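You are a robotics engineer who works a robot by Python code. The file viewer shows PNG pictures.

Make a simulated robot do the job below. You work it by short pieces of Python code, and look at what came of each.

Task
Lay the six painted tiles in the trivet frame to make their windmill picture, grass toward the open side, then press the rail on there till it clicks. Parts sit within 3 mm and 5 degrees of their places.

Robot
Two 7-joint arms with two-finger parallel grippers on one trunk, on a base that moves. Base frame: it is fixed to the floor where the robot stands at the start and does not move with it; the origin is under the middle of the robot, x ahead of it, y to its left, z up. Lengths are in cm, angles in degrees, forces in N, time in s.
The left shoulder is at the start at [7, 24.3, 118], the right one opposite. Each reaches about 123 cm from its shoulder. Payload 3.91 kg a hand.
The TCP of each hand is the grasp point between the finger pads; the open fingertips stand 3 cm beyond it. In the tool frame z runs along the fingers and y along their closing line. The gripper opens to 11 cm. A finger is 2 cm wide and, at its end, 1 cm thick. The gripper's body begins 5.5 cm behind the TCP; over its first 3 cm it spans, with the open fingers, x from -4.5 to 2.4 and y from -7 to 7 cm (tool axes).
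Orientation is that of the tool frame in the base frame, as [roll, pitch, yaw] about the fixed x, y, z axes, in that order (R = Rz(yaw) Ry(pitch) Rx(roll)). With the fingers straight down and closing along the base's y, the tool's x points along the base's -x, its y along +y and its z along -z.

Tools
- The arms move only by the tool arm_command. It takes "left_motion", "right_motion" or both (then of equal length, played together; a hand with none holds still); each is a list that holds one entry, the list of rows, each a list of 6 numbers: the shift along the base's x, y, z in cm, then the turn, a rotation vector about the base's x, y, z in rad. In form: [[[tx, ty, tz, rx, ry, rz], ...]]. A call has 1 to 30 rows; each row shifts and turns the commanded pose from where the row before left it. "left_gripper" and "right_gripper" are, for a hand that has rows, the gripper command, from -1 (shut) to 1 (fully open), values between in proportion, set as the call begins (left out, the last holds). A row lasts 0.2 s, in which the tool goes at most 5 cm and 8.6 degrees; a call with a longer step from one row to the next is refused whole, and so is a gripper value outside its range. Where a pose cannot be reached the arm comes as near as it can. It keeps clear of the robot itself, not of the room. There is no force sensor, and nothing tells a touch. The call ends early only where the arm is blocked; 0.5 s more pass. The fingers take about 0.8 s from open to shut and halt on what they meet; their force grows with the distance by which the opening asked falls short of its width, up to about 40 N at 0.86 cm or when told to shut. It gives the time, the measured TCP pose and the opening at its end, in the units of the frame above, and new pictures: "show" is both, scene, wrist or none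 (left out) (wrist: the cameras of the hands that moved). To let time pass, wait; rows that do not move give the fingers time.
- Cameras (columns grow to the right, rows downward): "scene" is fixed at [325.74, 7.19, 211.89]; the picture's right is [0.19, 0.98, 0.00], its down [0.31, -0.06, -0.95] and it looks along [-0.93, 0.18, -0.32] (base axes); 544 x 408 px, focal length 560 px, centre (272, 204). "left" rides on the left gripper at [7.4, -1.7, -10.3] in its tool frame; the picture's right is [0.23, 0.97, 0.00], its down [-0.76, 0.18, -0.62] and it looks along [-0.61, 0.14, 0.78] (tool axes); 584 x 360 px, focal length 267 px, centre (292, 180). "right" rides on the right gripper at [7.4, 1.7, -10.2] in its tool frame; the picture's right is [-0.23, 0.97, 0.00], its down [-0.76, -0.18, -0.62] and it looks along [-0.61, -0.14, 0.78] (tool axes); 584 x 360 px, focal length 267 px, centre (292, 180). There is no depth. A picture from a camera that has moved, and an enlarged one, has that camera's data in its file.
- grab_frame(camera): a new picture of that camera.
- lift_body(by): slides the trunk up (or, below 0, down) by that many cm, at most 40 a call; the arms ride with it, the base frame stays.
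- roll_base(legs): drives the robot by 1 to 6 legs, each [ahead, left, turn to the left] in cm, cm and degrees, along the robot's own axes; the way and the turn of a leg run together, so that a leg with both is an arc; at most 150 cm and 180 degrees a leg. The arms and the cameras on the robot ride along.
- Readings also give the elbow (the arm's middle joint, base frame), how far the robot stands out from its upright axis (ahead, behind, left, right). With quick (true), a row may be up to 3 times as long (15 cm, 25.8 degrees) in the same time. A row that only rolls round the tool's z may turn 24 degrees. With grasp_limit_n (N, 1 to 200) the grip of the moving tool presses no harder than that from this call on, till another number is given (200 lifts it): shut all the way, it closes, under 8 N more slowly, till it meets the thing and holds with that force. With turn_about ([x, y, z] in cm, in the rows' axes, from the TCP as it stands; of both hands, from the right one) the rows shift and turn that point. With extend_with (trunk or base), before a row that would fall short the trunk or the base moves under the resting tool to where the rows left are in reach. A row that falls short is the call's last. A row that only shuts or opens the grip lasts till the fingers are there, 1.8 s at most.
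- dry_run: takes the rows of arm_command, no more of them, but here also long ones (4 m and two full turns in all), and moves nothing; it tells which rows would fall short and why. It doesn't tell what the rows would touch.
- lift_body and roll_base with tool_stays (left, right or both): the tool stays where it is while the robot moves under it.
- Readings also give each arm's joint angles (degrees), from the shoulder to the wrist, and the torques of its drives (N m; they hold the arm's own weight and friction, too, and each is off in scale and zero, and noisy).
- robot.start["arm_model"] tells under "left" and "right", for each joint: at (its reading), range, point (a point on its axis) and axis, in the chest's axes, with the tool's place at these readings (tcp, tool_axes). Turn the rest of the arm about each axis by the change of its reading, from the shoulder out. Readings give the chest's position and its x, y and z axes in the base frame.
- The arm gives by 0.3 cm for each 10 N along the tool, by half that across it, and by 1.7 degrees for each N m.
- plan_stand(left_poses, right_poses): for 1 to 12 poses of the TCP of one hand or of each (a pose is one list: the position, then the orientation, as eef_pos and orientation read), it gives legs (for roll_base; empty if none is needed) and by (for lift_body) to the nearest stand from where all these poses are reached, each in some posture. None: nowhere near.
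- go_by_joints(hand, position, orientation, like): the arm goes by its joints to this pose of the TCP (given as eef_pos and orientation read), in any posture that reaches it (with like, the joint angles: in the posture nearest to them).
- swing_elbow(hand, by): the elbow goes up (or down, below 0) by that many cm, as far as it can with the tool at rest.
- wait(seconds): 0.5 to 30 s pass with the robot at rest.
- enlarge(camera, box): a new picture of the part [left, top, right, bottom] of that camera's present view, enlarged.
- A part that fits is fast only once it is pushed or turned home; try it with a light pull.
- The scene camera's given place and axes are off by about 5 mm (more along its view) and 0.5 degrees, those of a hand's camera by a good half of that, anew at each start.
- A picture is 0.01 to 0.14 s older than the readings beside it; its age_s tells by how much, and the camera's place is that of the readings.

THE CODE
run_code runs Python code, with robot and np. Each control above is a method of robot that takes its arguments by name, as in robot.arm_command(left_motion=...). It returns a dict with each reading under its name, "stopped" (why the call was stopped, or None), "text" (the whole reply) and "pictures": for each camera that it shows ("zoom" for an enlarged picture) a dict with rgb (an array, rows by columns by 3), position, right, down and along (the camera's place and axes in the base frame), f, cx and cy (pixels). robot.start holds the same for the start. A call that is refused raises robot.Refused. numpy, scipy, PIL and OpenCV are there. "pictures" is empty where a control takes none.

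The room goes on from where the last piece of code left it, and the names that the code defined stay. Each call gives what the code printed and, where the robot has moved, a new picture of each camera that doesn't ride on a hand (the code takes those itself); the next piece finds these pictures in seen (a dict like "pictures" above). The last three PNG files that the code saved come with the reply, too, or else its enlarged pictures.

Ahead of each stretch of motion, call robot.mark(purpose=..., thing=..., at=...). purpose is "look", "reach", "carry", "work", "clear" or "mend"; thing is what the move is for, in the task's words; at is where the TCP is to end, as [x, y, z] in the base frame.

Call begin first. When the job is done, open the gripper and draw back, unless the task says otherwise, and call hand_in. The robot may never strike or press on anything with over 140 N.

Request:
begin()

```text
The code runs in /workdir/runs/start0.
time_s: 0.0
left_eef_pos: [73.48, 18.75, 109.22]
left_orientation: [180.0, 0.0, -180.0]
left_opening: 10.99
left_joint angles: [73.2, 41.0, -55.8, 109.3, 84.5, -115.4, 63.1]
left_joint torques: [38.54, 8.48, 18.0, 5.26, 0.04, -0.17, 0.14]
left_elbow: [48.53, 57.53, 107.56]
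right_eef_pos: [63.09, -26.46, 118.17]
right_orientation: [-180.0, -0.1, -180.0]
right_opening: 11.0
right_joint angles: [82.9, 54.2, -57.1, 120.3, -79.8, 115.2, -112.8]
right_joint torques: [33.74, 1.89, 15.66, -4.99, 0.07, 0.37, 0.05]
right_elbow: [40.99, -66.34, 115.69]
trunk travel left (down, up): [-62.5, 31.5]
robot x, y, heading: [0.14, -0.16, -0.1]
stands out: [79.6, 27.0, 67.0, 75.8]
chest position: [1.09, -0.02, 117.94]
chest axes: [[1.0, 0.0, -0.0095], [0.0, 1.0, 0.0007], [0.0095, -0.0007, 1.0]]
at 0 s; pictures: scene
```

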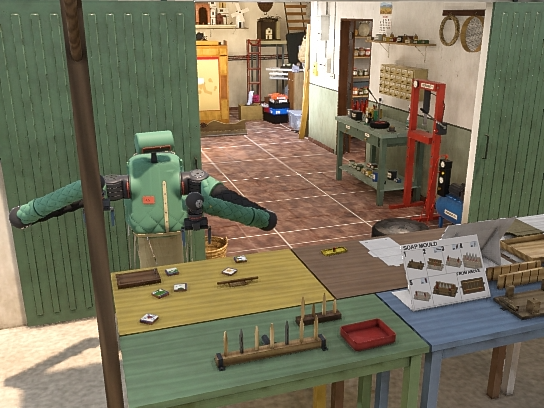

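```python
from PIL import Image
import json
def sv(p,name):
    Image.fromarray(np.asarray(p['rgb']).astype(np.uint8)).save(name)
print({k:v for k,v in robot.start.items() if k not in ('pictures',)})
z=robot.enlarge(camera='scene',box=[105,240,275,340])
sv(z['pictures']['zoom'],'z.png')
l=robot.grab_frame(camera='left');r=robot.grab_frame(camera='right')
sv(l['pictures']['left'],'l.png');sv(r['pictures']['right'],'r.png')
for p in (z['pictures']['zoom'],l['pictures']['left'],r['pictures']['right']):
    print({k:(v if k!='rgb' else v.shape) for k,v in p.items()})
```

```text
{'stopped': None, 'text': 'time_s: 0.0\nleft_eef_pos: [73.48, 18.75, 109.22]\nleft_orientation: [180.0, 0.0, -180.0]\nleft_opening: 10.99\nleft_joint angles: [73.2, 41.0, -55.8, 109.3, 84.5, -115.4, 63.1]\nleft_joint torques: [38.54, 8.48, 18.0, 5.26, 0.04, -0.17, 0.14]\nleft_elbow: [48.53, 57.53, 107.56]\nright_eef_pos: [63.09, -26.46, 118.17]\nright_orientation: [-180.0, -0.1, -180.0]\nright_opening: 11.0\nright_joint angles: [82.9, 54.2, -57.1, 120.3, -79.8, 115.2, -112.8]\nright_joint torques: [33.74, 1.89, 15.66, -4.99, 0.07, 0.37, 0.05]\nright_elbow: [40.99, -66.34, 115.69]\ntrunk travel left (down, up): [-62.5, 31.5]\nrobot x, y, heading: [0.14, -0.16, -0.1]\nstands out: [79.6, 27.0, 67.0, 75.8]\nchest position: [1.09, -0.02, 117.94]\nchest axes: [[1.0, 0.0, -0.0095], [0.0, 1.0, 0.0007], [0.0095, -0.0007, 1.0]]', 'time_s': 0.0, 'left_eef_pos': [73.48, 18.75, 109.22], 'left_orientation': [180.0, 0.0, -180.0], 'left_opening': 10.99, 'left_joint angles': [73.2, 41.0, -55.8, 109.3, 84.5, -115.4, 63.1], 'left_joint torques': [38.54, 8.48, 18.0, 5.26, 0.04, -0.17, 0.14], 'left_elbow': [48.53, 57.53, 107.56], 'right_eef_pos': [63.09, -26.46, 118.17], 'right_orientation': [-180.0, -0.1, -180.0], 'right_opening':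 11.0, 'right_joint angles': [82.9, 54.2, -57.1, 120.3, -79.8, 115.2, -112.8], 'right_joint torques': [33.74, 1.89, 15.66, -4.99, 0.07, 0.37, 0.05], 'right_elbow': [40.99, -66.34, 115.69], 'trunk travel left (down, up)': [-62.5, 31.5], 'robot x, y, heading': [0.14, -0.16, -0.1], 'stands out': [79.6, 27.0, 67.0, 75.8], 'chest position': [1.09, -0.02, 117.94], 'chest axes': [[1.0, 0.0, -0.0095], [0.0, 1.0, 0.0007], [0.0095, -0.0007, 1.0]], 'arm_model': {'left': {'at': [73.25, 41.02, -55.79, 109.29, 84.47, -115.41, 63.1], 'range': [[-66.0, 170.0], [-23.0, 147.0], [-147.0, 147.0], [2.0, 144.0], [-164.0, 164.0], [-115.0, 115.0], [-172.0, 172.0]], 'point': [[5.88, 15.67, 0.12], [5.88, 24.33, 0.11], [17.63, 34.98, -3.31], [47.58, 57.51, -9.85], [57.35, 46.18, -3.14], [70.95, 18.84, 11.68], [71.05, 18.83, 6.18]], 'axis': [[0.0, -1.0, 0.0007], [0.2791, 0.0007, 0.9603], [-0.7245, -0.6562, 0.211], [0.1235, -0.4248, -0.8968], [-0.4008, 0.8054, -0.4367], [-0.8916, -0.4524, -0.016], [-0.0181, 0.0003, 0.9998]], 'slides': [False, False, False, False, False, False, False], 'tcp': [71.3, 18.83, -7.31], 'tool_axes': [[-0.9998, -0.0001, -0.0181], [-0.0001, 1.0, -0.0003], [0.0181, -0.0003, -0.9998]]}, 'right': {'at': [82.89, 54.2, -57.11, 120.35, -79.8, 115.22, -112.83], 'range': [[-66.0, 170.0], [-23.0, 147.0], [-147.0, 147.0], [2.0, 144.0], [-164.0, 164.0], [-115.0, 115.0], [-172.0, 172.0]], 'point': [[5.88, -15.5, 0.14], [5.88, -24.17, 0.15], [15.31, -37.33, -0.93], [40.04, -66.21, -1.73], [48.79, -54.57, 5.82], [60.46, -26.26, 20.47], [60.56, -26.26, 14.97]], 'axis': [[0.0, -1.0, 0.0007], [-0.1143, -0.0007, -0.9934], [0.5811, -0.8112, -0.0663], [-0.3416, -0.317, 0.8848], [0.3439, 0.8339, 0.4316], [-0.9213, 0.3885, -0.0164], [0.0175, -0.0008, -0.9998]], 'slides': [False, False, False, False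, False, False, False], 'tcp': [60.79, -26.27, 1.48], 'tool_axes': [[-0.9998, 0.0006, -0.0175], [0.0006, 1.0, -0.0008], [0.0175, -0.0008, -0.9998]]}}}
{'position': array([325.74,   7.19, 211.89]), 'right': array([0.1946, 0.9809, 0.    ]), 'down': array([ 0.3115, -0.0618, -0.9482]), 'along': array([-0.9301,  0.1845, -0.3176]), 'f': 1793.6, 'cx': 534.4, 'cy': -71.2, 'age_s': 0.053, 'rgb': (408, 544, 3)}
{'position': array([ 65.95,  16.98, 119.35]), 'right': array([-2.270e-01,  9.739e-01,  1.000e-04]), 'down': array([0.7617, 0.1774, 0.6232]), 'along': array([ 0.6069,  0.1415, -0.7821]), 'f': 267.1, 'cx': 292.0, 'cy': 180.0, 'age_s': 0.046, 'rgb': (360, 584, 3)}
{'position': array([ 55.71, -24.84, 128.5 ]), 'right': array([ 2.275e-01,  9.738e-01, -1.000e-04]), 'down': array([ 0.762 , -0.178 ,  0.6227]), 'along': array([ 0.6063, -0.1418, -0.7825]), 'f': 267.1, 'cx': 292.0, 'cy': 180.0, 'age_s': 0.03, 'rgb': (360, 584, 3)}
at 0 s; pictures: z.png, l.png, r.png
```

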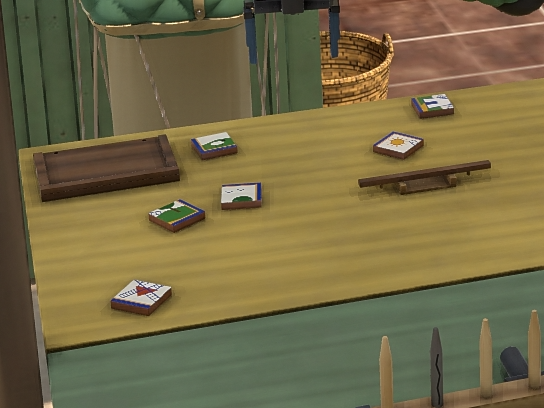

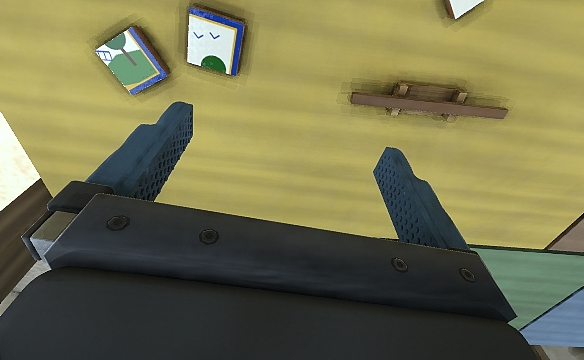

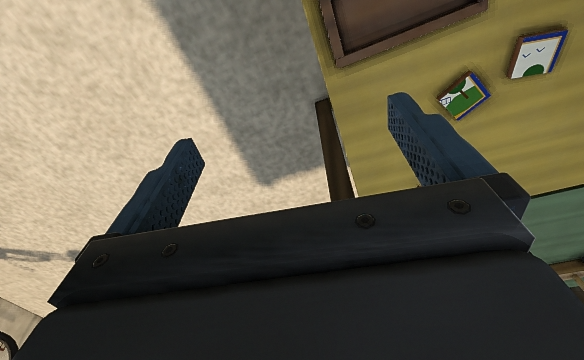

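```python
Z={}
def zoom(cam,box,name):
    z=robot.enlarge(camera=cam,box=box)['pictures']['zoom']
    Z[name]=z; sv(z,name+'.png'); return z
zoom('scene',[108,258,188,318],'s1')
zoom('scene',[188,245,268,305],'s2')
zoom('scene',[128,288,180,327],'s3')
L0=l['pictures']['left'];R0=r['pictures']['right']
for k in Z: print(k,{a:(v if a!='rgb' else v.shape) for a,v in Z[k].items()})
```

```text
s1 {'position': array([325.74,   7.19, 211.89]), 'right': array([0.1946, 0.9809, 0.    ]), 'down': array([ 0.3115, -0.0618, -0.9482]), 'along': array([-0.9301,  0.1845, -0.3176]), 'f': 3811.3, 'cx': 1115.2, 'cy': -367.2, 'age_s': 0.053, 'rgb': (408, 544, 3)}
s2 {'position': array([325.74,   7.19, 211.89]), 'right': array([0.1946, 0.9809, 0.    ]), 'down': array([ 0.3115, -0.0618, -0.9482]), 'along': array([-0.9301,  0.1845, -0.3176]), 'f': 3811.3, 'cx': 571.2, 'cy': -278.8, 'age_s': 0.053, 'rgb': (408, 544, 3)}
s3 {'position': array([325.74,   7.19, 211.89]), 'right': array([0.1946, 0.9809, 0.    ]), 'down': array([ 0.3115, -0.0618, -0.9482]), 'along': array([-0.9301,  0.1845, -0.3176]), 'f': 5863.5, 'cx': 1506.5, 'cy': -878.8, 'age_s': 0.053, 'rgb': (408, 544, 3)}
at 0 s; pictures: s1.png, s2.png, s3.png
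```

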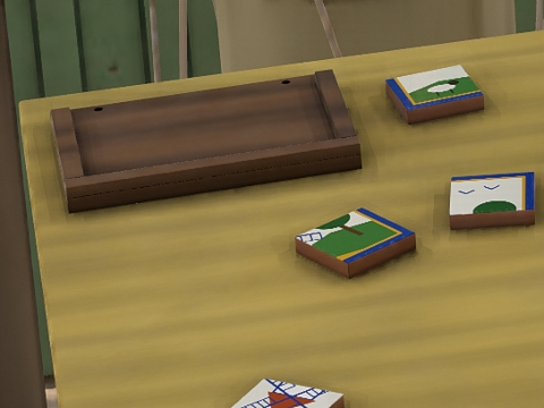

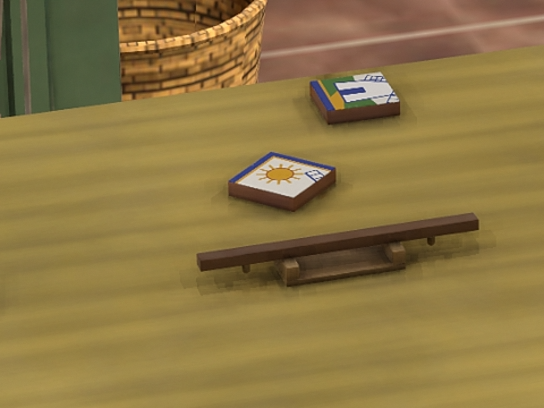

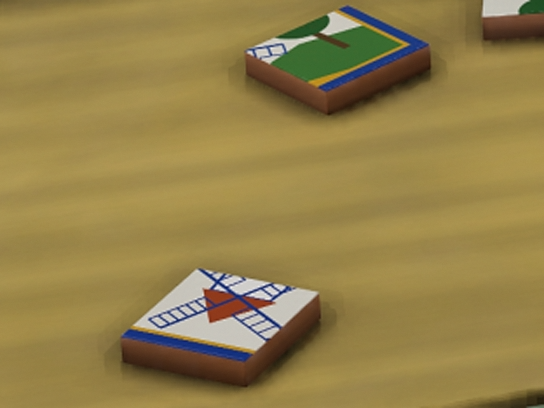

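```python
zoom('left',[80,0,260,110],'l1')
zoom('left',[330,50,530,140],'l2')
zoom('right',[310,0,584,135],'r1')
def ray(p,u,v):
    d=p['along']+p['right']*(u-p['cx'])/p['f']+p['down']*(v-p['cy'])/p['f']
    return np.array(p['position'],float),d/np.linalg.norm(d)
def onz(p,u,v,z):
    o,d=ray(p,u,v); return o+d*(z-o[2])/d[2]
def proj(p,X):
    X=np.asarray(X,float)-p['position']
    w=X@p['along']; return np.stack([p['cx']+p['f']*(X@p['right'])/w,p['cy']+p['f']*(X@p['down'])/w],-1)
def tri(*obs):
    A=np.zeros((3,3));b=np.zeros(3);rs=[ray(*o) for o in obs]
    for o,d in rs:
        M=np.eye(3)-np.outer(d,d);A+=M;b+=M@o
    X=np.linalg.solve(A,b)
    return X.round(2),[round(float(np.linalg.norm((np.eye(3)-np.outer(d,d))@(X-o))),2) for o,d in rs]
for k in ('l1','l2','r1'): print(k,{a:(v if a!='rgb' else v.shape) for a,v in Z[k].items()})
```

```text
l1 {'position': array([ 65.95,  16.98, 119.35]), 'right': array([-2.270e-01,  9.739e-01,  1.000e-04]), 'down': array([0.7617, 0.1774, 0.6232]), 'along': array([ 0.6069,  0.1415, -0.7821]), 'f': 866.5, 'cx': 687.8, 'cy': 584.0, 'age_s': 0.046, 'rgb': (360, 584, 3)}
l2 {'position': array([ 65.95,  16.98, 119.35]), 'right': array([-2.270e-01,  9.739e-01,  1.000e-04]), 'down': array([0.7617, 0.1774, 0.6232]), 'along': array([ 0.6069,  0.1415, -0.7821]), 'f': 779.8, 'cx': -111.0, 'cy': 428.2, 'age_s': 0.046, 'rgb': (360, 584, 3)}
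r1 {'position': array([ 55.71, -24.84, 128.5 ]), 'right': array([ 2.275e-01,  9.738e-01, -1.000e-04]), 'down': array([ 0.762 , -0.178 ,  0.6227]), 'along': array([ 0.6063, -0.1418, -0.7825]), 'f': 569.2, 'cx': -38.4, 'cy': 383.6, 'age_s': 0.03, 'rgb': (360, 584, 3)}
at 0 s; pictures: l1.png, l2.png, r1.png
```

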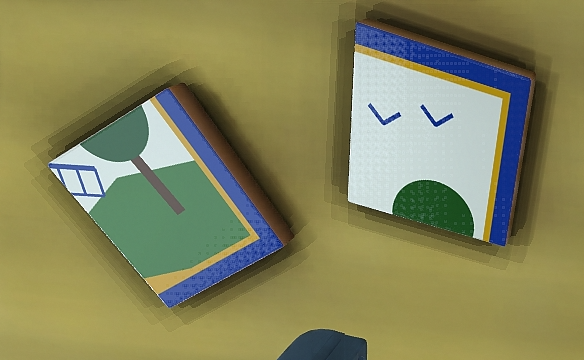

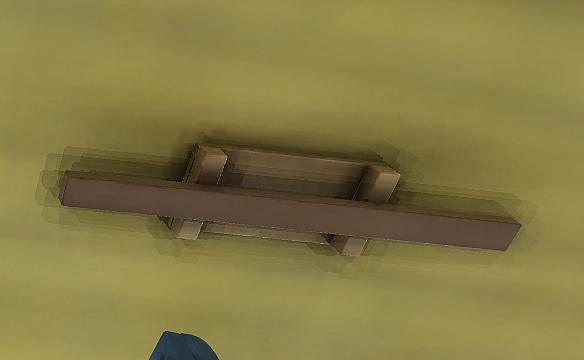

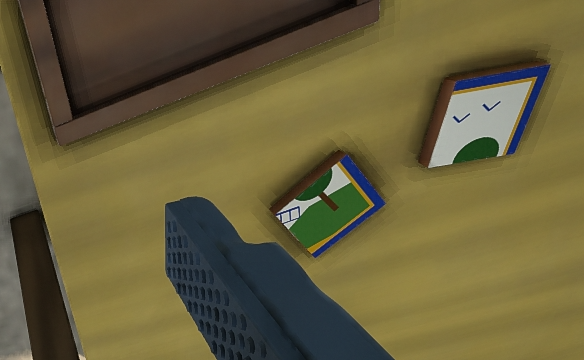

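```python
l1,r1,s1,s2,s3,l2=[Z[k] for k in ('l1','r1','s1','s2','s3','l2')]
bl=[(356,22),(531,78),(505,246),(348,201)];br=[(456,81),(550,64),(514,153),(427,168)];bs=[(452,177),(534,172),(535,210),(450,215)]
tl=[(170,87),(285,245),(168,307),(49,163)];tr=[(347,154),(385,203),(315,257),(275,215)];ts=[(345,6),(430,44),(327,92),(246,53)]
for a,b,c in zip(bl,br,bs): print(tri((l1,*a),(r1,*b)),tri((l1,*a),(r1,*b),(s1,*c)))
for a,b,c in zip(tl,tr,ts): print(tri((l1,*a),(r1,*b)),tri((l1,*a),(r1,*b),(s3,*c)))
```

```text
(array([71.68,  6.8 , 84.37]), [0.16, 0.16]) (array([71.28,  7.37, 85.75]), [0.37, 1.26, 1.39])
(array([72.  , 12.79, 84.34]), [0.15, 0.15]) (array([71.62, 13.23, 85.68]), [0.43, 1.21, 1.44])
(array([77.97, 12.47, 84.42]), [0.16, 0.16]) (array([77.47, 12.96, 85.65]), [0.41, 1.19, 1.44])
(array([77.69,  6.46, 84.35]), [0.14, 0.14]) (array([77.13,  7.03, 85.71]), [0.28, 1.27, 1.37])
(array([75.21,  0.35, 84.32]), [0.13, 0.13]) (array([74.69,  0.95, 85.71]), [0.27, 1.22, 1.19])
(array([79.96,  4.01, 84.28]), [0.15, 0.15]) (array([79.3 ,  4.6 , 85.69]), [0.24, 1.29, 1.32])
(array([83.57, -0.76, 84.39]), [0.15, 0.15]) (array([ 8.285e+01, -7.000e-02,  8.569e+01]), [0.21, 1.25, 1.26])
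(array([78.92, -4.4 , 84.3 ]), [0.08, 0.08]) (array([78.29, -3.64, 85.67]), [0.21, 1.27, 1.23])
at 0 s; pictures: none, as the robot has not moved
```

```python
from scipy.spatial.transform import Rotation as Rot
from scipy.optimize import least_squares
import cv2
pts=[tri((l1,*a),(r1,*b))[0] for a,b in zip(bl+tl,br+tr)]
obs=[(s1,c) for c in bs]+[(s3,c) for c in ts]
def corr(p,x):
    R=Rot.from_rotvec(x[:3]).as_matrix();q=dict(p)
    for k in('right','down','along'):q[k]=R@p[k]
    q['position']=p['position']+(x[3:6] if len(x)>3 else 0);return q
def res(x):
    return np.concatenate([(proj(corr(p,x),X)-c)/p['f']*280/0.05 for X,(p,c) in zip(pts,obs)]+[x[:3]/0.009,x[3:]/0.6])
o=least_squares(res,np.zeros(6));print(o.x,np.round(res(o.x),1))
xs=o.x
def ortho(p,z,xr,yr,s=20):
    # top view: up = +x, left = +y
    xx=np.arange(xr[1],xr[0],-1/s);yy=np.arange(yr[1],yr[0],-1/s)
    X,Y=np.meshgrid(xx,yy,indexing='ij')
    uv=proj(p,np.stack([X,Y,np.full_like(X,z)],-1)).astype(np.float32)
    return cv2.remap(np.asarray(p['rgb']).astype(np.uint8),uv[...,0]-0.5,uv[...,1]-0.5,cv2.INTER_CUBIC)
S={k:corr(Z[k],xs) for k in('s1','s2','s3')}
print('sheep',[onz(S['s1'],*c,84.35).round(1) for c in [(386,79),(459,65),(484,95),(408,110)]])
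print('mill bottom',[onz(S['s2'],*c,84.35).round(1) for c in [(310,81),(381,72),(400,102),(328,111)]])
print('sun',[onz(S['s2'],*c,84.35).round(1) for c in [(229,181),(273,152),(335,168),(294,197)]])
print('mill top',[onz(S['s3'],*c,84.35).round(1) for c in [(199,268),(319,292),(246,361),(122,337)]])
print('frame',[onz(S['s1'],*c,85.3).round(1) for c in [(51,110),(331,70),(360,145),(67,187)]])
print('rail',tri((l2,67,178),(S['s2'],197,254)),tri((l2,521,224),(S['s2'],473,213)),tri((l2,61,205),(S['s2'],201,260)),tri((l2,505,250),(S['s2'],479,219)))
print('frame corners',tri((r1,56,129),(S['s1'],67,187)),tri((r1,379,2),(S['s1'],360,145)))
print('table corner',onz(S['s1'],19,101,83.1))
zz=[zoom('scene',b,n) for b,n in (([162,262,186,280],'a'),([228,265+0,252,283-0],'b'),([229,250,253,268],'c'))]
```

```text
[-0.00392679 -0.00694634  0.00215042  0.64836121 -0.73022737  0.16117016] [-0.2 -0.1  1.5 -0.3 -0.5 -2.  -0.5  0.7  3.2 -0.1  0.3  2.5 -1.9 -0.6
 -2.  -0.2 -0.4 -0.8  0.2  1.1 -1.2  0.3]
sheep [array([54. ,  2.3, 84.4]), array([52.6,  7.9, 84.4]), array([58.3,  9.6, 84.4]), array([59.8,  3.9, 84.4])]
mill bottom [array([45.2, 39.7, 84.4]), array([44.6, 45.6, 84.4]), array([50.6, 46.3, 84.4]), array([51.2, 40.4, 84.4])]
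sun [array([62.3, 31.3, 84.4]), array([57.8, 35.2, 84.4]), array([61.6, 39.5, 84.4]), array([66. , 35.8, 84.4])]
mill top [array([98.4, -6.1, 84.4]), array([101.5,  -1.1,  84.4]), array([106.6,  -4.1,  84.4]), array([103.6,  -9.2,  84.4])]
frame [array([ 56.5, -22.4,  85.3]), array([53.6, -1.8, 85.3]), array([67. ,  0.3, 85.3]), array([ 69.7, -20.5,  85.3])]
rail (array([76.6 , 27.47, 85.67]), [0.03, 0.03]) (array([73.91, 48.31, 85.71]), [0.11, 0.11]) (array([77.8 , 27.64, 85.77]), [0.02, 0.02]) (array([75.16, 48.51, 85.76]), [0.07, 0.07])
frame corners (array([ 68.25, -20.67,  84.59]), [0.06, 0.06]) (array([65.33,  0.37, 84.54]), [0.12, 0.12])
table corner [ 49.71901183 -25.45862196  83.1       ]
at 0 s; pictures: a.png, b.png, c.png
```

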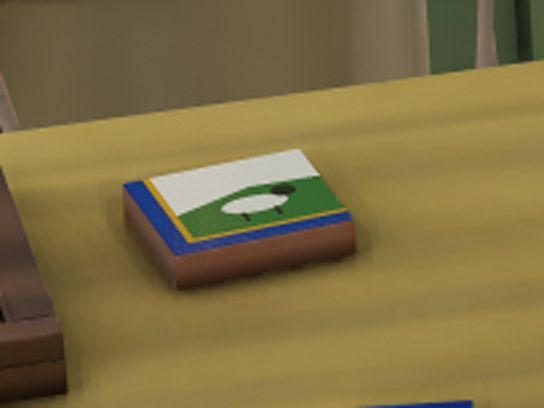

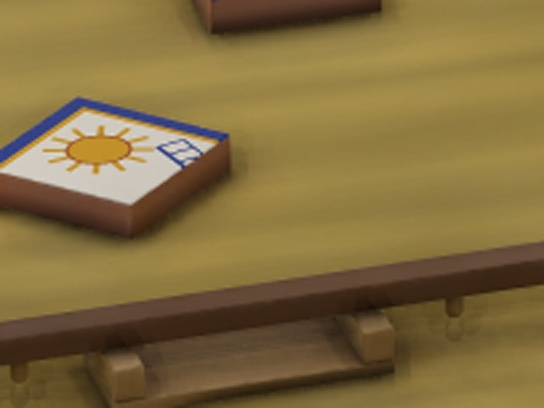

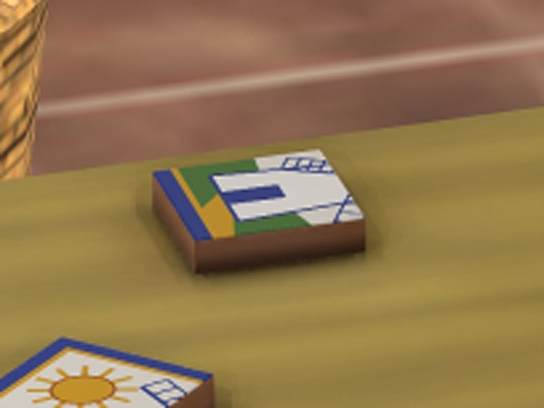

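```python
zoom('scene',[217,265,241,283],'sun');zoom('scene',[137,308,163,327],'mt');zoom('scene',[107,263,167,295],'fr')
S={k:corr(Z[k],xs) for k in('s1','s2','s3','a','b','c','sun','mt','fr')}
ims=[]
for nm,p,c in [('sheep',S['a'],(56.2,5.9)),('mb',S['c'],(47.9,43)),('sun',S['sun'],(61.9,35.4)),('mt',S['mt'],(102.5,-5.1)),('bird',l1,(74.8,9.6)),('tree',l1,(79.4,-0.2))]:
    im=ortho(p,84.35,(c[0]-5,c[0]+5),(c[1]-5,c[1]+5),30)[:300,:300].copy()
    cv2.putText(im,nm,(5,20),0,0.7,(255,0,0),2);ims.append(im)
Image.fromarray(np.vstack([np.hstack(ims[:3]),np.hstack(ims[3:])])).save('t.png')
Image.fromarray(ortho(S['fr'],84.55,(48,74),(-26,4),25)).save('f.png')
sv(Z['fr'],'fr2.png')
```

```text
at 0 s; pictures: t.png, f.png, fr2.png
```

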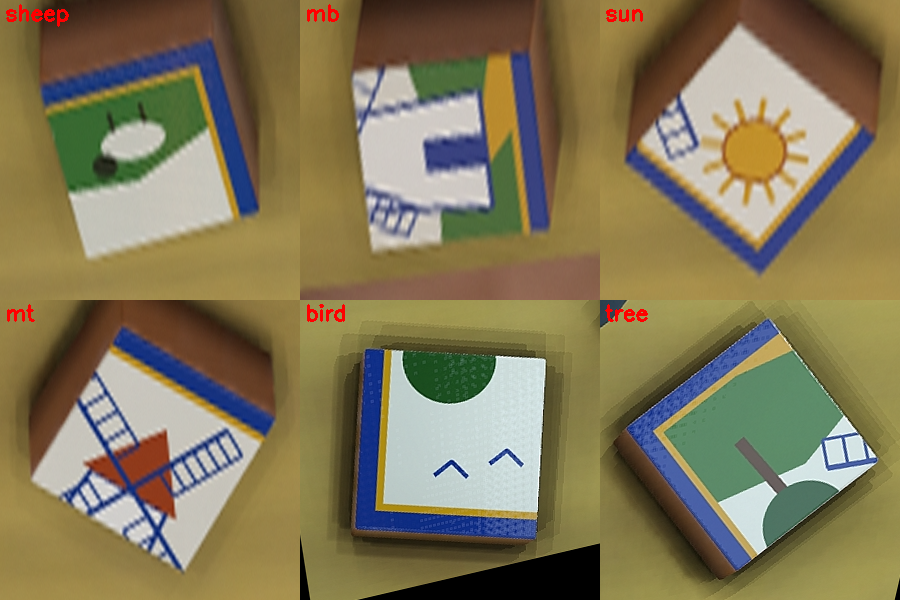

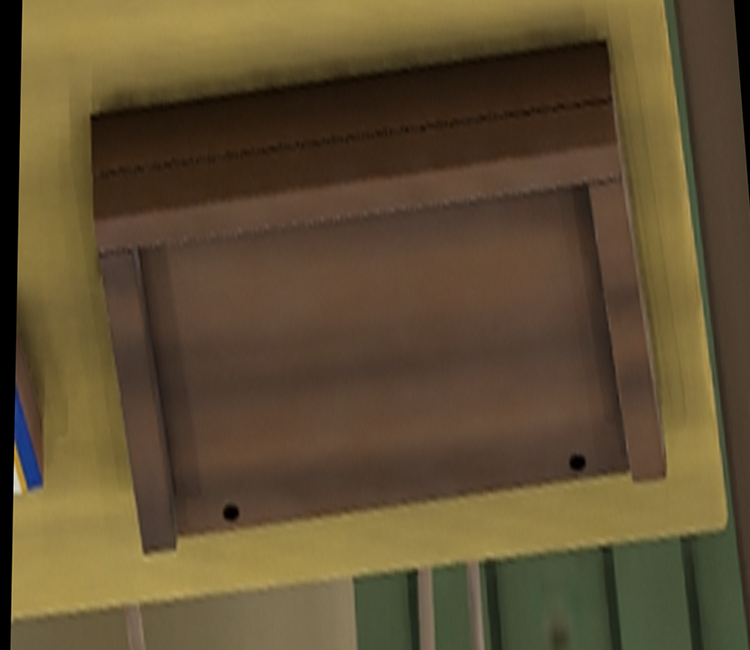

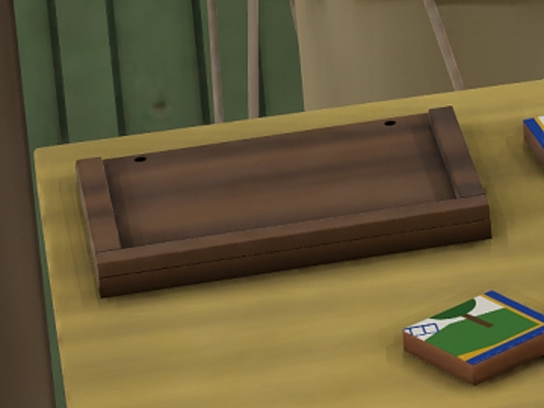

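```python
R0m=Rot.from_euler('xyz',[180,0,180],degrees=True)
def Rpsi(psi): return Rot.from_euler('z',psi,degrees=True)*R0m
ST=dict(robot.start)
def pose(h): return np.array(ST[h+'_eef_pos'],float),Rot.from_euler('xyz',ST[h+'_orientation'],degrees=True)
def longrows(p0,psi0,wps):
    rows=[];p=np.array(p0,float);ps=psi0
    for w in wps:
        d=np.array(w[:3])-p;a=w[3]-ps;n=int(abs(a)//100)+1
        for i in range(n): rows.append(list(d/n)+[0,0,np.radians(a/n)])
        p=np.array(w[:3],float);ps=w[3]
    return rows
r=robot.dry_run(left_motion=[longrows(pose('left')[0],0,[(48,43,98,6.6),(48,43,86.5,6.6),(55,-11,90,-82),(62,35,86.5,49.6),(61,-5,90,-82),(56,6,86.5,103.5)])])
print(r['text'])
r=robot.dry_run(left_motion=[longrows(pose('left')[0],0,[(48,43,98,6.6),(61,-5,90,-82),(56,6,86.5,-76.5),(54,-6,88,98)])])
print(r['text'])
r=robot.dry_run(right_motion=[longrows(pose('right')[0],0,[(66,-10,104,-80),(74.8,3,86.5,-93),(63,-17,88,-262),(79,0,86.5,-232.6),(57,-18,88,-82),(102.5,-5,86.5,-119.6),(62,-11,88,-82)])])
print(r['text'])
print(r.keys())
```

```text
left hand would fall short: row 9 (row 9: joint 6, 7 at its end (1 is at the shoulder); short by 0.5 cm and 8.0 degrees; another posture of the arm reaches the last pose; with extend_with the robot looks for a place from which the rows are in reach)
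left hand would fall short: row 5 (row 5: joint 6, 7 at its end (1 is at the shoulder); short by 1.0 cm and 13.0 degrees; another posture of the arm reaches the last pose; with extend_with the robot looks for a place from which the rows are in reach)
every row is in reach
dict_keys(['stopped', 'text', 'every row is in reach', 'pictures'])
at 0 s; pictures: scene
```

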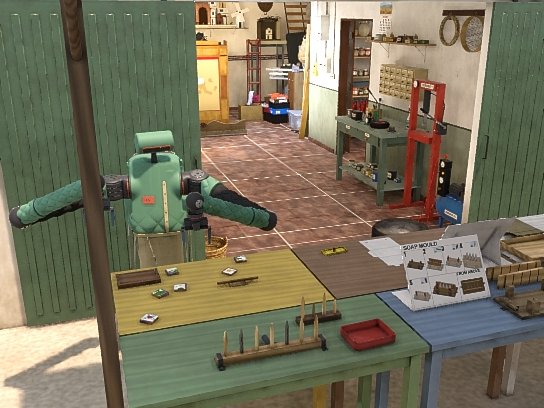

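```python
FH=8.0  # frame heading
def Rof(q):
    # q = x,y,z,psi,lean (about frame's sideways axis; + lifts the far finger),side (about frame's forward axis)
    a=np.radians(FH);u=np.array([np.cos(a),np.sin(a),0]);s=np.array([-np.sin(a),np.cos(a),0])
    return Rot.from_rotvec(-s*np.radians(q[4]))*Rot.from_rotvec(u*np.radians(q[5]))*Rpsi(q[3])
CMD={h:np.r_[pose(h)[0],0,0,0] for h in('left','right')}
def q6(w): return np.r_[np.array(w,float),np.zeros(6-len(w))]
def plan(q0,wps,v=4.0,w=8.0,blend=3.0,acc=0.34):
    P=[q6(q0)]+[q6(x) for x in wps]
    def L(d): return max(np.linalg.norm(d[:3])/v,np.linalg.norm(d[3:])/w)
    pts=[P[0]]
    for i in range(1,len(P)-1):
        a,b,c=P[i-1],P[i],P[i+1]
        bl=blend[i-1] if hasattr(blend,'__len__') else blend
        fa=min(0.5,bl/v/max(L(b-a),1e-6));fc=min(0.5,bl/v/max(L(c-b),1e-6))
        A=b+(a-b)*fa;C=b+(c-b)*fc
        for t in np.linspace(0,1,15): pts.append((1-t)**2*A+2*t*(1-t)*b+t*t*C)
    pts.append(P[-1]);pts=np.array(pts)
    s=np.r_[0,np.cumsum([L(d)+1e-9 for d in np.diff(pts,axis=0)])];T=s[-1]
    n=1
    while True:
        sp=np.minimum(1,np.minimum(np.arange(1,n+1),np.arange(n,0,-1))*acc)
        if sp.sum()>=T-1e-6:break
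        n+=1
    ss=np.r_[0,np.cumsum(sp)]*T/sp.sum()
    return np.stack([np.interp(ss,s,pts[:,k]) for k in range(6)],1)
def torows(Q): return [list(map(float,np.r_[b[:3]-a[:3],(Rof(b)*Rof(a).inv()).as_rotvec()])) for a,b in zip(Q[:-1],Q[1:])]
LOG=[]
def upd(r):
    for k,v in r.items():
        if k not in('pictures','text'): ST[k]=v
def report(h):
    p,R=pose(h);e=(R*Rof(CMD[h]).inv()).as_rotvec(degrees=True)
    print(h,'t',ST['time_s'],'pos',p,'err',(p-CMD[h][:3]).round(2),e.round(2),'open',ST[h+'_opening'],'q',ST[h+'_joint angles'],'stopped',ST['stopped'])
def gcmd(w): return float(np.clip(w/5.5-1,-1,1))
def move(h,wps,open=None,pre=0,post=0,lim=None,**kw):
    Q=plan(CMD[h],wps,**kw) if wps else np.array([CMD[h]])
    Q=np.vstack([Q[:1]]*pre+[Q]+[Q[-1:]]*post)
    rows=torows(Q)
    for i in range(0,len(rows),30):
        a={h+'_motion':[rows[i:i+30]]}
        if open is not None:a[h+'_gripper']=gcmd(open)
        if lim:a['grasp_limit_n']=lim
        r=robot.arm_command(**a);upd(r);LOG.append(r['text'])
        CMD[h]=Q[min(i+30,len(rows))].copy()
        if r['stopped']: print(r['text']);break
    report(h);return r
PIC={}
def snap(h,name,show=True):
    r=robot.grab_frame(camera=h);p=r['pictures'][h];p['hand']=h;p['tcp']=pose(h);p['opening']=ST[h+'_opening'];PIC[name]=p
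    # four sharp quarter views + a mosaic at 3x
    big=np.zeros((1080,1752,3),np.uint8);tiles=[]
    for j in range(3):
        for i in range(3):
            b=[round(i*584/3),j*120,round((i+1)*584/3),(j+1)*120]
            tiles.append(robot.enlarge(camera=h,box=b)['pictures']['zoom'])
    q=dict(p);q['f']=p['f']*3;q['cx']=p['cx']*3;q['cy']=p['cy']*3
    U,V=np.meshgrid(np.arange(1752)+.5,np.arange(1080)+.5)
    best=np.full(U.shape,-1e9)
    for t in tiles:
        u=(U-q['cx'])/q['f']*t['f']+t['cx'];v=(V-q['cy'])/q['f']*t['f']+t['cy']
        H,W=t['rgb'].shape[:2];m=np.minimum(np.minimum(u,W-u),np.minimum(v,H-v))
        im=cv2.remap(np.asarray(t['rgb']).astype(np.uint8),(u-.5).astype(np.float32),(v-.5).astype(np.float32),cv2.INTER_LINEAR,borderMode=cv2.BORDER_REPLICATE)
        k=m>best;big[k]=im[k];best[k]=m[k]
    q['rgb']=big;PIC[name]=q
    if show: sv(q,name+'.png')
    return q
snap('left','L0',False);snap('right','R0',False)
robot.mark(purpose='reach',thing='sun tile',at=[61.9,35.4,86.5])
move('left',[(61.9,35.4,97,49.6),(61.9,35.4,92.5,49.6)],open=8.6,blend=4)
snap('left','L1');
```

```text
left t 3.1 pos [61.93 35.32 92.47] err [ 0.03 -0.08 -0.03] [-0.08  0.06  0.2 ] open 8.6 q [69.2, 69.0, -73.2, 124.0, 82.1, -91.6, 103.6] stopped None
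at 3 s; pictures: scene, L1.png
```

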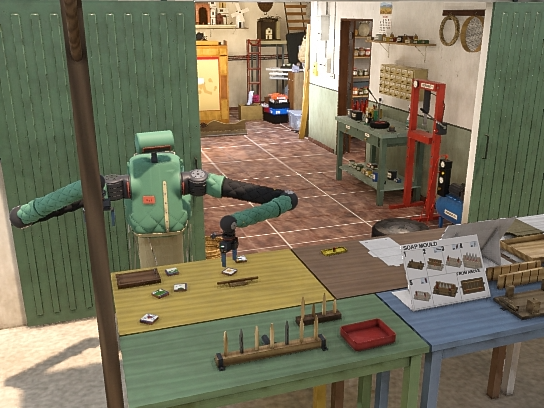

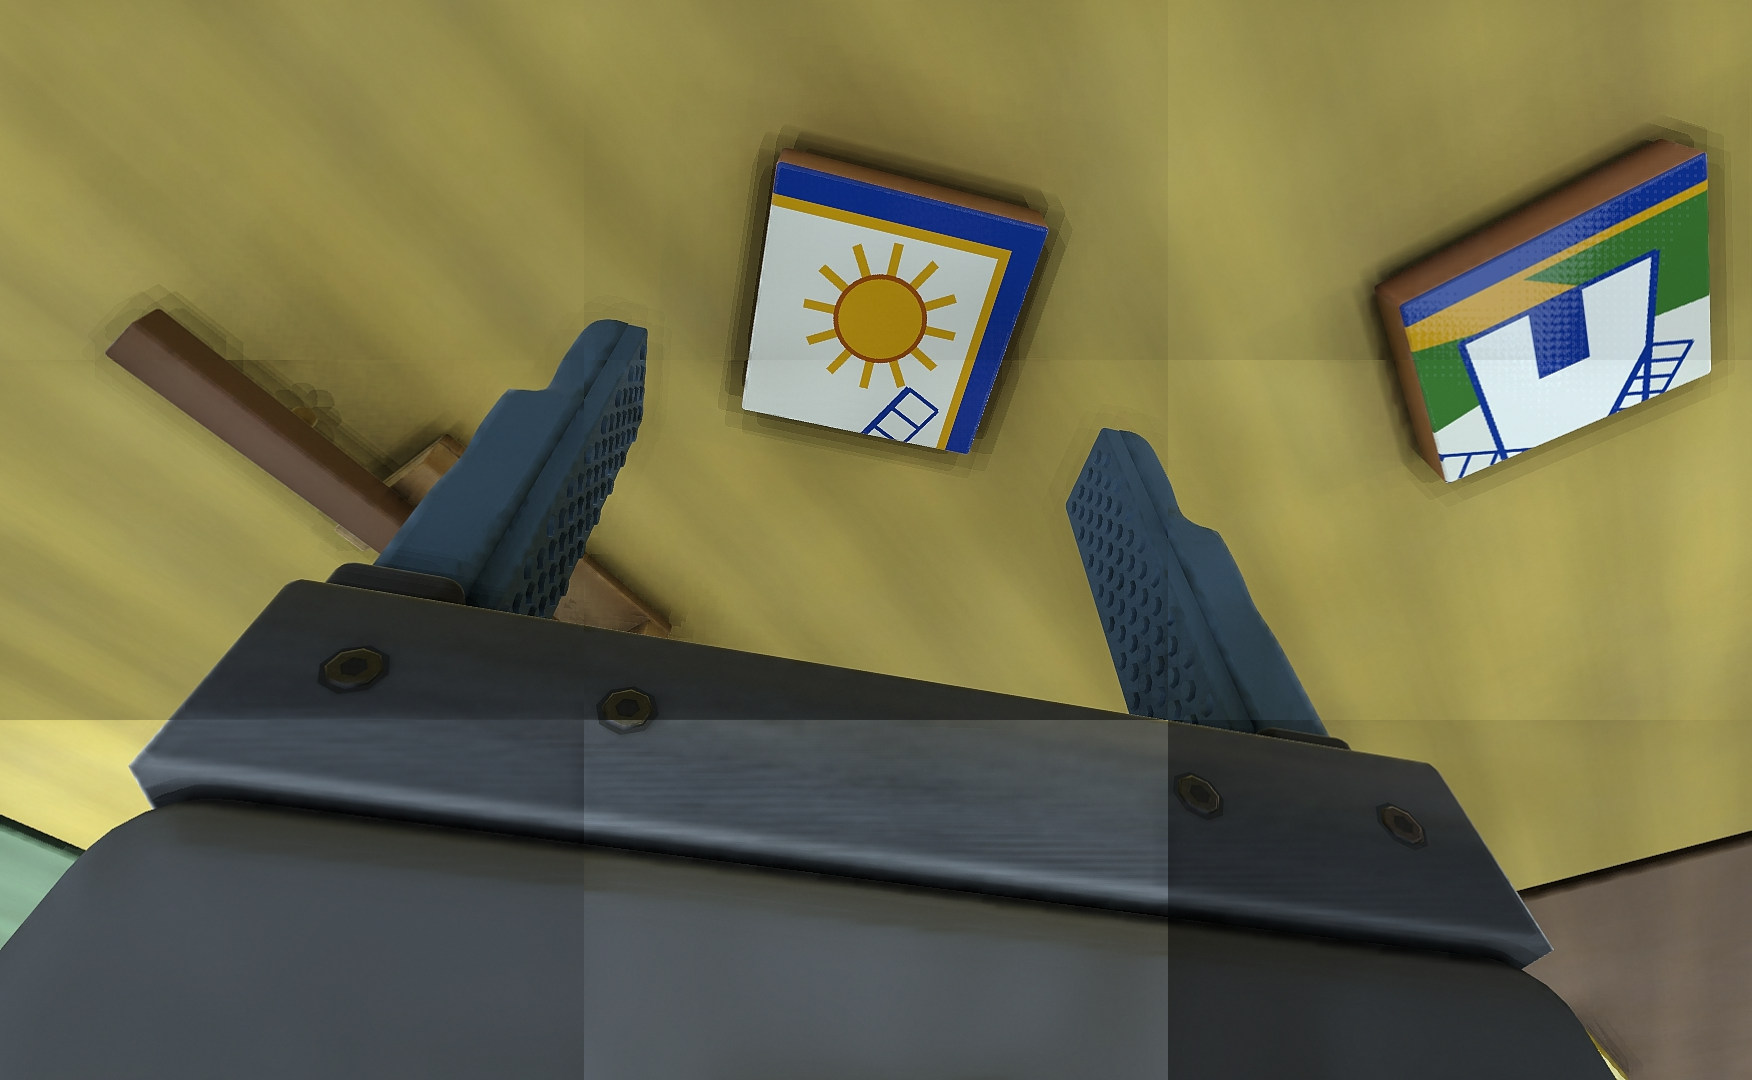

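```python
from scipy.ndimage import map_coordinates,gaussian_filter1d
def edge(p,a,b,w=4,n=24,t0=0.08,t1=0.92):
    a=np.array(a,float);b=np.array(b,float);d=(b-a)/np.linalg.norm(b-a);nn=np.array([-d[1],d[0]])
    im=p['rgb'].astype(float);s=np.arange(-w-2,w+2.01,.25);P=[];Wt=[]
    for t in np.linspace(t0,t1,n):
        c=a+(b-a)*t;xy=c[None,None]+s[:,None,None]*nn+np.arange(-2,3)[None,:,None]*d
        pr=np.stack([map_coordinates(im[...,k],[xy[...,1]-.5,xy[...,0]-.5],order=1,mode='nearest').mean(1) for k in range(3)],1)
        g=np.linalg.norm(gaussian_filter1d(pr,3,axis=0,order=1),axis=1);g[np.abs(s)>w]=0
        i=g.argmax();P.append((t,s[i]));Wt.append(g[i])
    P=np.array(P)
    o=least_squares(lambda x:x[0]+x[1]*P[:,0]-P[:,1],[np.median(P[:,1]),0],loss='cauchy',f_scale=0.5).x
    return a+nn*o[0],b+nn*(o[0]+o[1])
def isect(e,f):
    h=lambda p:np.r_[p,1];x=np.cross(np.cross(h(e[0]),h(e[1])),np.cross(h(f[0]),h(f[1])));return x[:2]/x[2]
def quad(p,C,w=4):
    E=[edge(p,C[i],C[(i+1)%4],w) for i in range(4)]
    return np.array([isect(E[i-1],E[i]) for i in range(4)])
# tile corners in picture order TL,TR,BR,BL ; local coords (up,left)
TC=np.array([[1,1],[1,-1],[-1,-1],[-1,1]])*0.5
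def tilepts(t,z,size=6.0):
    a=np.radians(t[2]);Rm=np.array([[np.cos(a),-np.sin(a)],[np.sin(a),np.cos(a)]])
    return np.c_[TC*size@Rm.T+t[:2],np.full(4,z)]
def cc(p,x):
    B=np.stack([p['right'],p['down'],p['along']],1);U_,_,V_=np.linalg.svd(B);B=U_@V_
    q=dict(p);B2=B@Rot.from_rotvec(x[:3]).as_matrix()
    q['right'],q['down'],q['along']=B2.T;q['position']=p['position']+B@x[3:6];return q
OBS=[]
def addq(pn,name,C,w=4):
    c=quad(PIC[pn],C,w);OBS[:]=[o for o in OBS if o[:2]!=(pn,name)]+[(pn,name,c)];print(pn,name,c.round(1).tolist());return c
def conv(z,pn,C):
    p=PIC[pn];return [((u-z['cx'])/z['f']*p['f']+p['cx'],(v-z['cy'])/z['f']*p['f']+p['cy']) for u,v in C]
addq('L1','sun',[(1047,229),(968,453),(743,409),(777,162)])
addq('L1','mb',[(1711,371),(1448,482),(1399,305),(1706,153)])
addq('L0','bird',conv(l1,'L0',bl));addq('R0','bird',conv(r1,'R0',br),3)
addq('L0','tree',conv(l1,'L0',tl[3:]+tl[:3]));addq('R0','tree',conv(r1,'R0',tr[3:]+tr[:3]),3)
for pn,n,c in OBS:
    X=np.array([onz(PIC[pn],*u,84.35) for u in c]);print(pn,n,X.mean(0).round(2),np.linalg.norm(X-np.roll(X,1,0),axis=1).round(3))
sv(PIC['L0'],'L0.png')
```

```text
L1 sun [[1049.8, 228.4], [968.5, 455.0], [741.3, 408.8], [777.2, 160.7]]
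L1 mb [[1711.3, 372.4], [1446.7, 484.2], [1398.9, 305.8], [1706.3, 151.1]]
L0 bird [[569.1, 20.1], [731.5, 72.8], [706.9, 228.3], [561.3, 186.4]]
R0 bird [[1572.4, 114.4], [1706.0, 90.3], [1653.9, 215.8], [1532.3, 236.4]]
L0 tree [[282.7, 151.6], [395.2, 80.3], [502.8, 228.3], [396.0, 286.3]]
R0 tree [[1317.0, 302.7], [1419.3, 217.1], [1473.5, 286.8], [1372.6, 364.3]]
L1 sun [61.81 35.76 84.35] [6.116 6.093 6.113 6.086]
L1 mb [47.39 43.59 84.35] [6.136 6.131 6.13  6.109]
L0 bird [75.02  9.59 84.35] [6.038 6.03  6.032 6.035]
R0 bird [74.71  9.69 84.35] [6.015 6.022 5.998 6.024]
L0 tree [79.61 -0.28 84.35] [6.076 6.026 6.081 6.048]
R0 tree [79.33 -0.2  84.35] [6.012 6.083 6.    6.11 ]
at 3 s; pictures: L0.png
```

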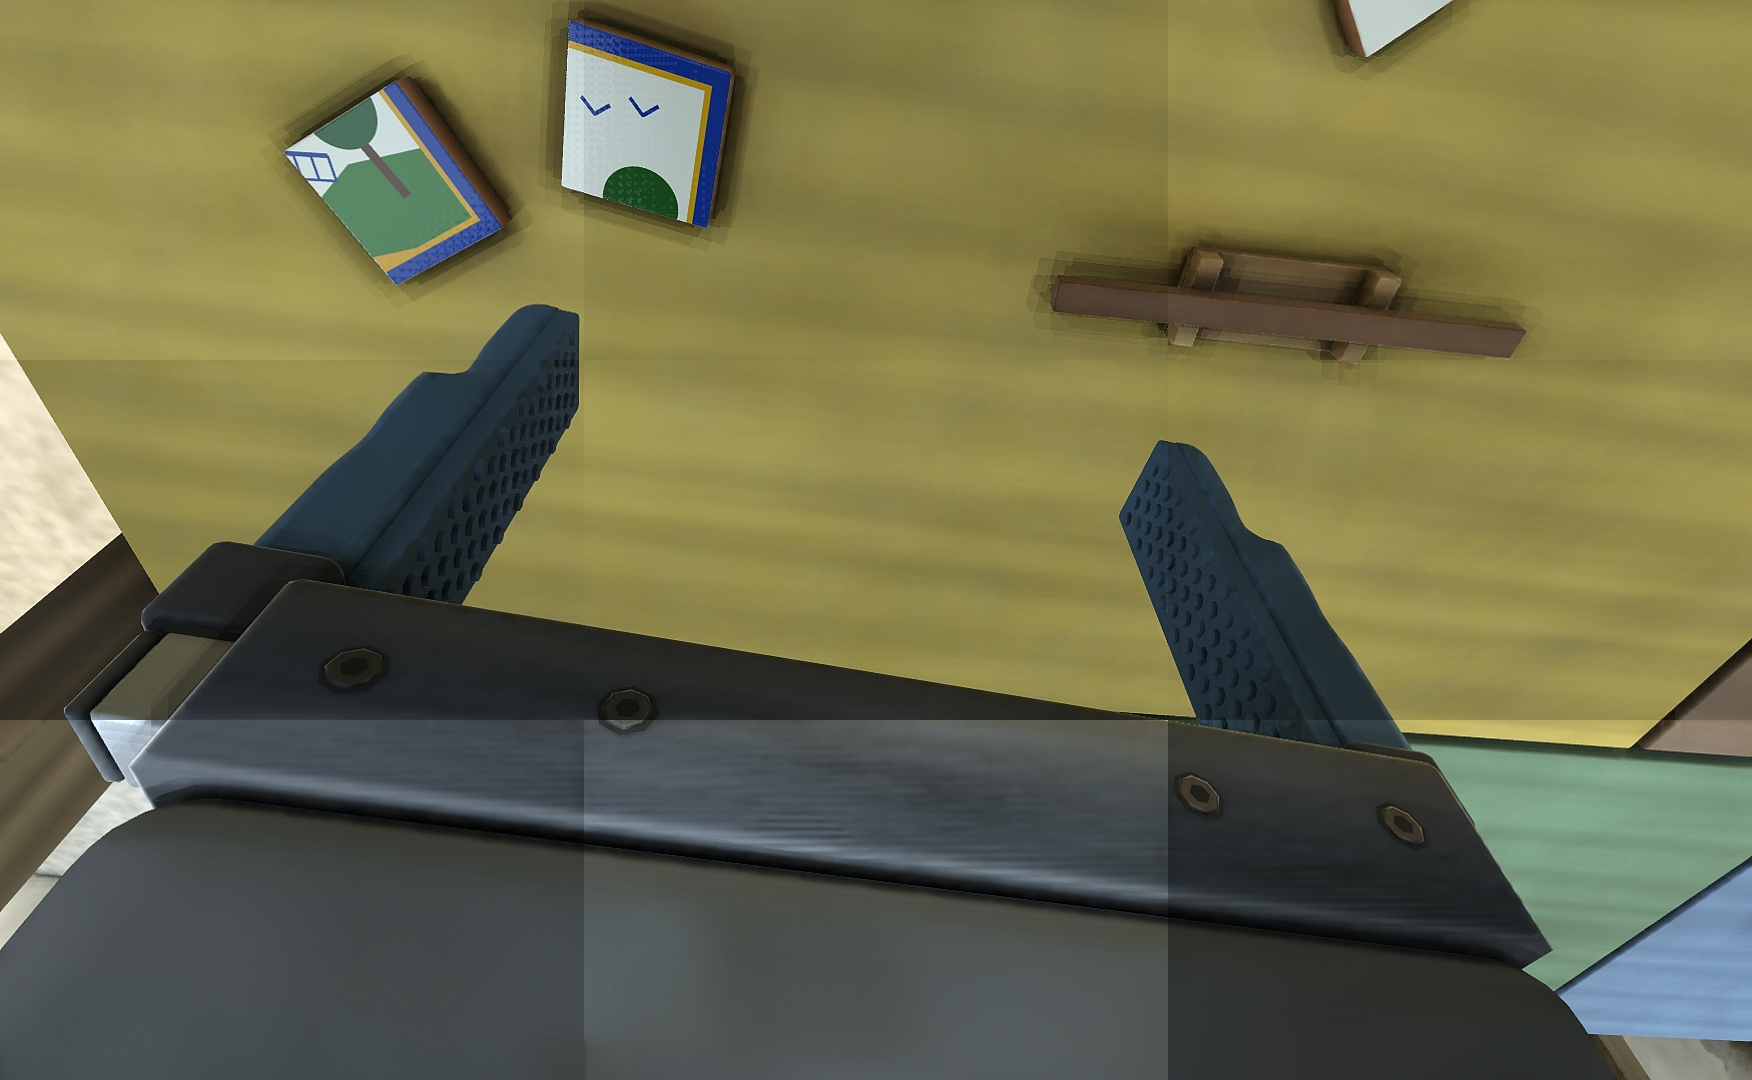

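```python
TILE={'sun':[61.8,35.7,139.6],'mb':[47.4,43.6,96.6],'bird':[74.9,9.6,177],'tree':[79.5,-.2,-142.6],'mt':[102.5,-5.1,-29.6],'sheep':[56.2,5.9,-166.5]}
PTS=[('L0','railA',(1058,281)),('L1','railA',(138,319)),('L0','railB',(1053,310)),('L1','railB',(106,353))]
CORN=[('L0','sun',2,(1367,56.5))]
FING=[('L0',1,-1,(578.5,314)),('L0',-1,-1,(579,406)),('L0',1,1,(1160,440)),('L0',-1,1,(1119,516)),('L1',1,-1,(647,329)),('L1',1,1,(1104,429)),('L1',-1,1,(1066,507))]
CAL={'left':np.zeros(6),'right':np.zeros(6)};ZT=84.5;P3={}
def cam(pn): return cc(PIC[pn],CAL[PIC[pn]['hand']])
def BA(verbose=True):
    global ZT
    tn=sorted({o[1] for o in OBS});pn=sorted({o[1] for o in PTS});views=sorted({o[0] for o in OBS}|{o[0] for o in PTS})
    for n in pn:
        if n not in P3:P3[n]=tri(*[(cam(a),*c) for a,b,c in PTS if b==n])[0]
    x0=np.r_[CAL['left'],CAL['right'],ZT,6.0,0.9,0,3.0,np.ravel([TILE[n] for n in tn]),np.ravel([P3[n] for n in pn]),np.zeros(6*len(views))]
    i1=17;i2=i1+3*len(tn);i3=i2+3*len(pn)
    def f(x,parts=False):
        cal={'left':x[:6],'right':x[6:12]};T=dict(zip(tn,x[i1:i2].reshape(-1,3)));P=dict(zip(pn,x[i2:i3].reshape(-1,3)));V=dict(zip(views,x[i3:].reshape(-1,6)))
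        C={v:cc(PIC[v],cal[PIC[v]['hand']]+V[v]) for v in views};r={}
        for v,n,c in OBS:r[v,n]=(proj(C[v],tilepts(T[n],x[12],x[13]))-c).ravel()/0.8
        for v,n,i,c in CORN:r[v,n,i]=(proj(C[v],tilepts(T[n],x[12],x[13])[i])-c)/1.2
        for v,n,c in PTS:r[v,n]=(proj(C[v],P[n])-c)/1.2
        for v,sx,sy,c in FING:
            p=PIC[v];X=p['tcp'][0]+p['tcp'][1].apply([sx*x[14],sy*(p['opening']/2+x[15]),x[16]])
            r[v,'f',sx,sy]=(proj(cc(p,cal[p['hand']]),X)-c)/2.5
        pr=[x[:3]/.005,x[3:6]/.25,x[6:9]/.005,x[9:12]/.25,[(x[13]-6)/.02,(x[14]-.9)/.2,x[15]/.05,(x[16]-3)/.05],(x[i3:].reshape(-1,6)/[.001,.001,.001,.03,.03,.03]).ravel()]
        if parts:return r
        return np.concatenate(list(r.values())+pr)
    o=least_squares(f,x0,loss='soft_l1',x_scale='jac');x=o.x
    sd=np.sqrt(np.diag(np.linalg.pinv(o.jac.T@o.jac)))
    CAL['left']=x[:6];CAL['right']=x[6:12];ZT=x[12]
    for n,t in zip(tn,x[i1:i2].reshape(-1,3)):TILE[n]=t
    for n,t in zip(pn,x[i2:i3].reshape(-1,3)):P3[n]=t
    np.set_printoptions(suppress=True,linewidth=160)
    print('L',np.degrees(x[:3]).round(2),x[3:6].round(2),sd[3:6].round(2),'R',np.degrees(x[6:9]).round(2),x[9:12].round(2),sd[9:12].round(2))
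    print('ZT,size,fw,fy,fz',x[12:17].round(3),sd[12:17].round(3),'cost',round(o.cost,1))
    print({n:TILE[n].round(2).tolist() for n in tn});print({n:P3[n].round(2).tolist() for n in pn})
    if verbose:print({k:round(float(np.abs(v).max()),1) for k,v in f(x,True).items()})
BA()
```

```text
L [ 0.15  0.02 -0.23] [ 0.03  0.08 -0.29] [0.05 0.06 0.14] R [-0.17  0.19  0.04] [0.07 0.09 0.01] [0.18 0.2  0.2 ]
ZT,size,fw,fy,fz [84.879  6.004  0.925  0.029  3.01 ] [0.159 0.017 0.039 0.046 0.051] cost 14.8
{'bird': [74.77, 9.61, 177.04], 'mb': [47.48, 43.13, 96.6], 'sun': [61.68, 35.49, 139.85], 'tree': [79.36, -0.19, -142.1]}
{'railA': [76.34, 27.45, 85.76], 'railB': [77.53, 27.65, 85.98]}
{('L1', 'sun'): 0.6, ('L1', 'mb'): 0.6, ('L0', 'bird'): 0.5, ('R0', 'bird'): 0.6, ('L0', 'tree'): 0.7, ('R0', 'tree'): 1.2, ('L0', 'sun', 2): 0.5, ('L0', 'railA'): 0.0, ('L1', 'railA'): 0.0, ('L0', 'railB'): 0.0, ('L1', 'railB'): 0.0, ('L0', 'f', 1, -1): 1.7, ('L0', 'f', -1, -1): 1.2, ('L0', 'f', 1, 1): 1.3, ('L0', 'f', -1, 1): 1.4, ('L1', 'f', 1, -1): 2.2, ('L1', 'f', 1, 1): 1.6, ('L1', 'f', -1, 1): 2.2}
at 3 s; pictures: none, as the robot has not moved
```

```python
move('left',[(61.68,35.5,87.05,49.75)],v=3)
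snap('left','L2');
```

```text
left t 4.3 pos [61.58 35.53 87.12] err [-0.1   0.03  0.07] [-0.08  0.06  0.05] open 8.6 q [65.1, 68.8, -74.8, 123.3, 77.8, -87.7, 103.2] stopped None
at 4 s; pictures: scene, L2.png
```

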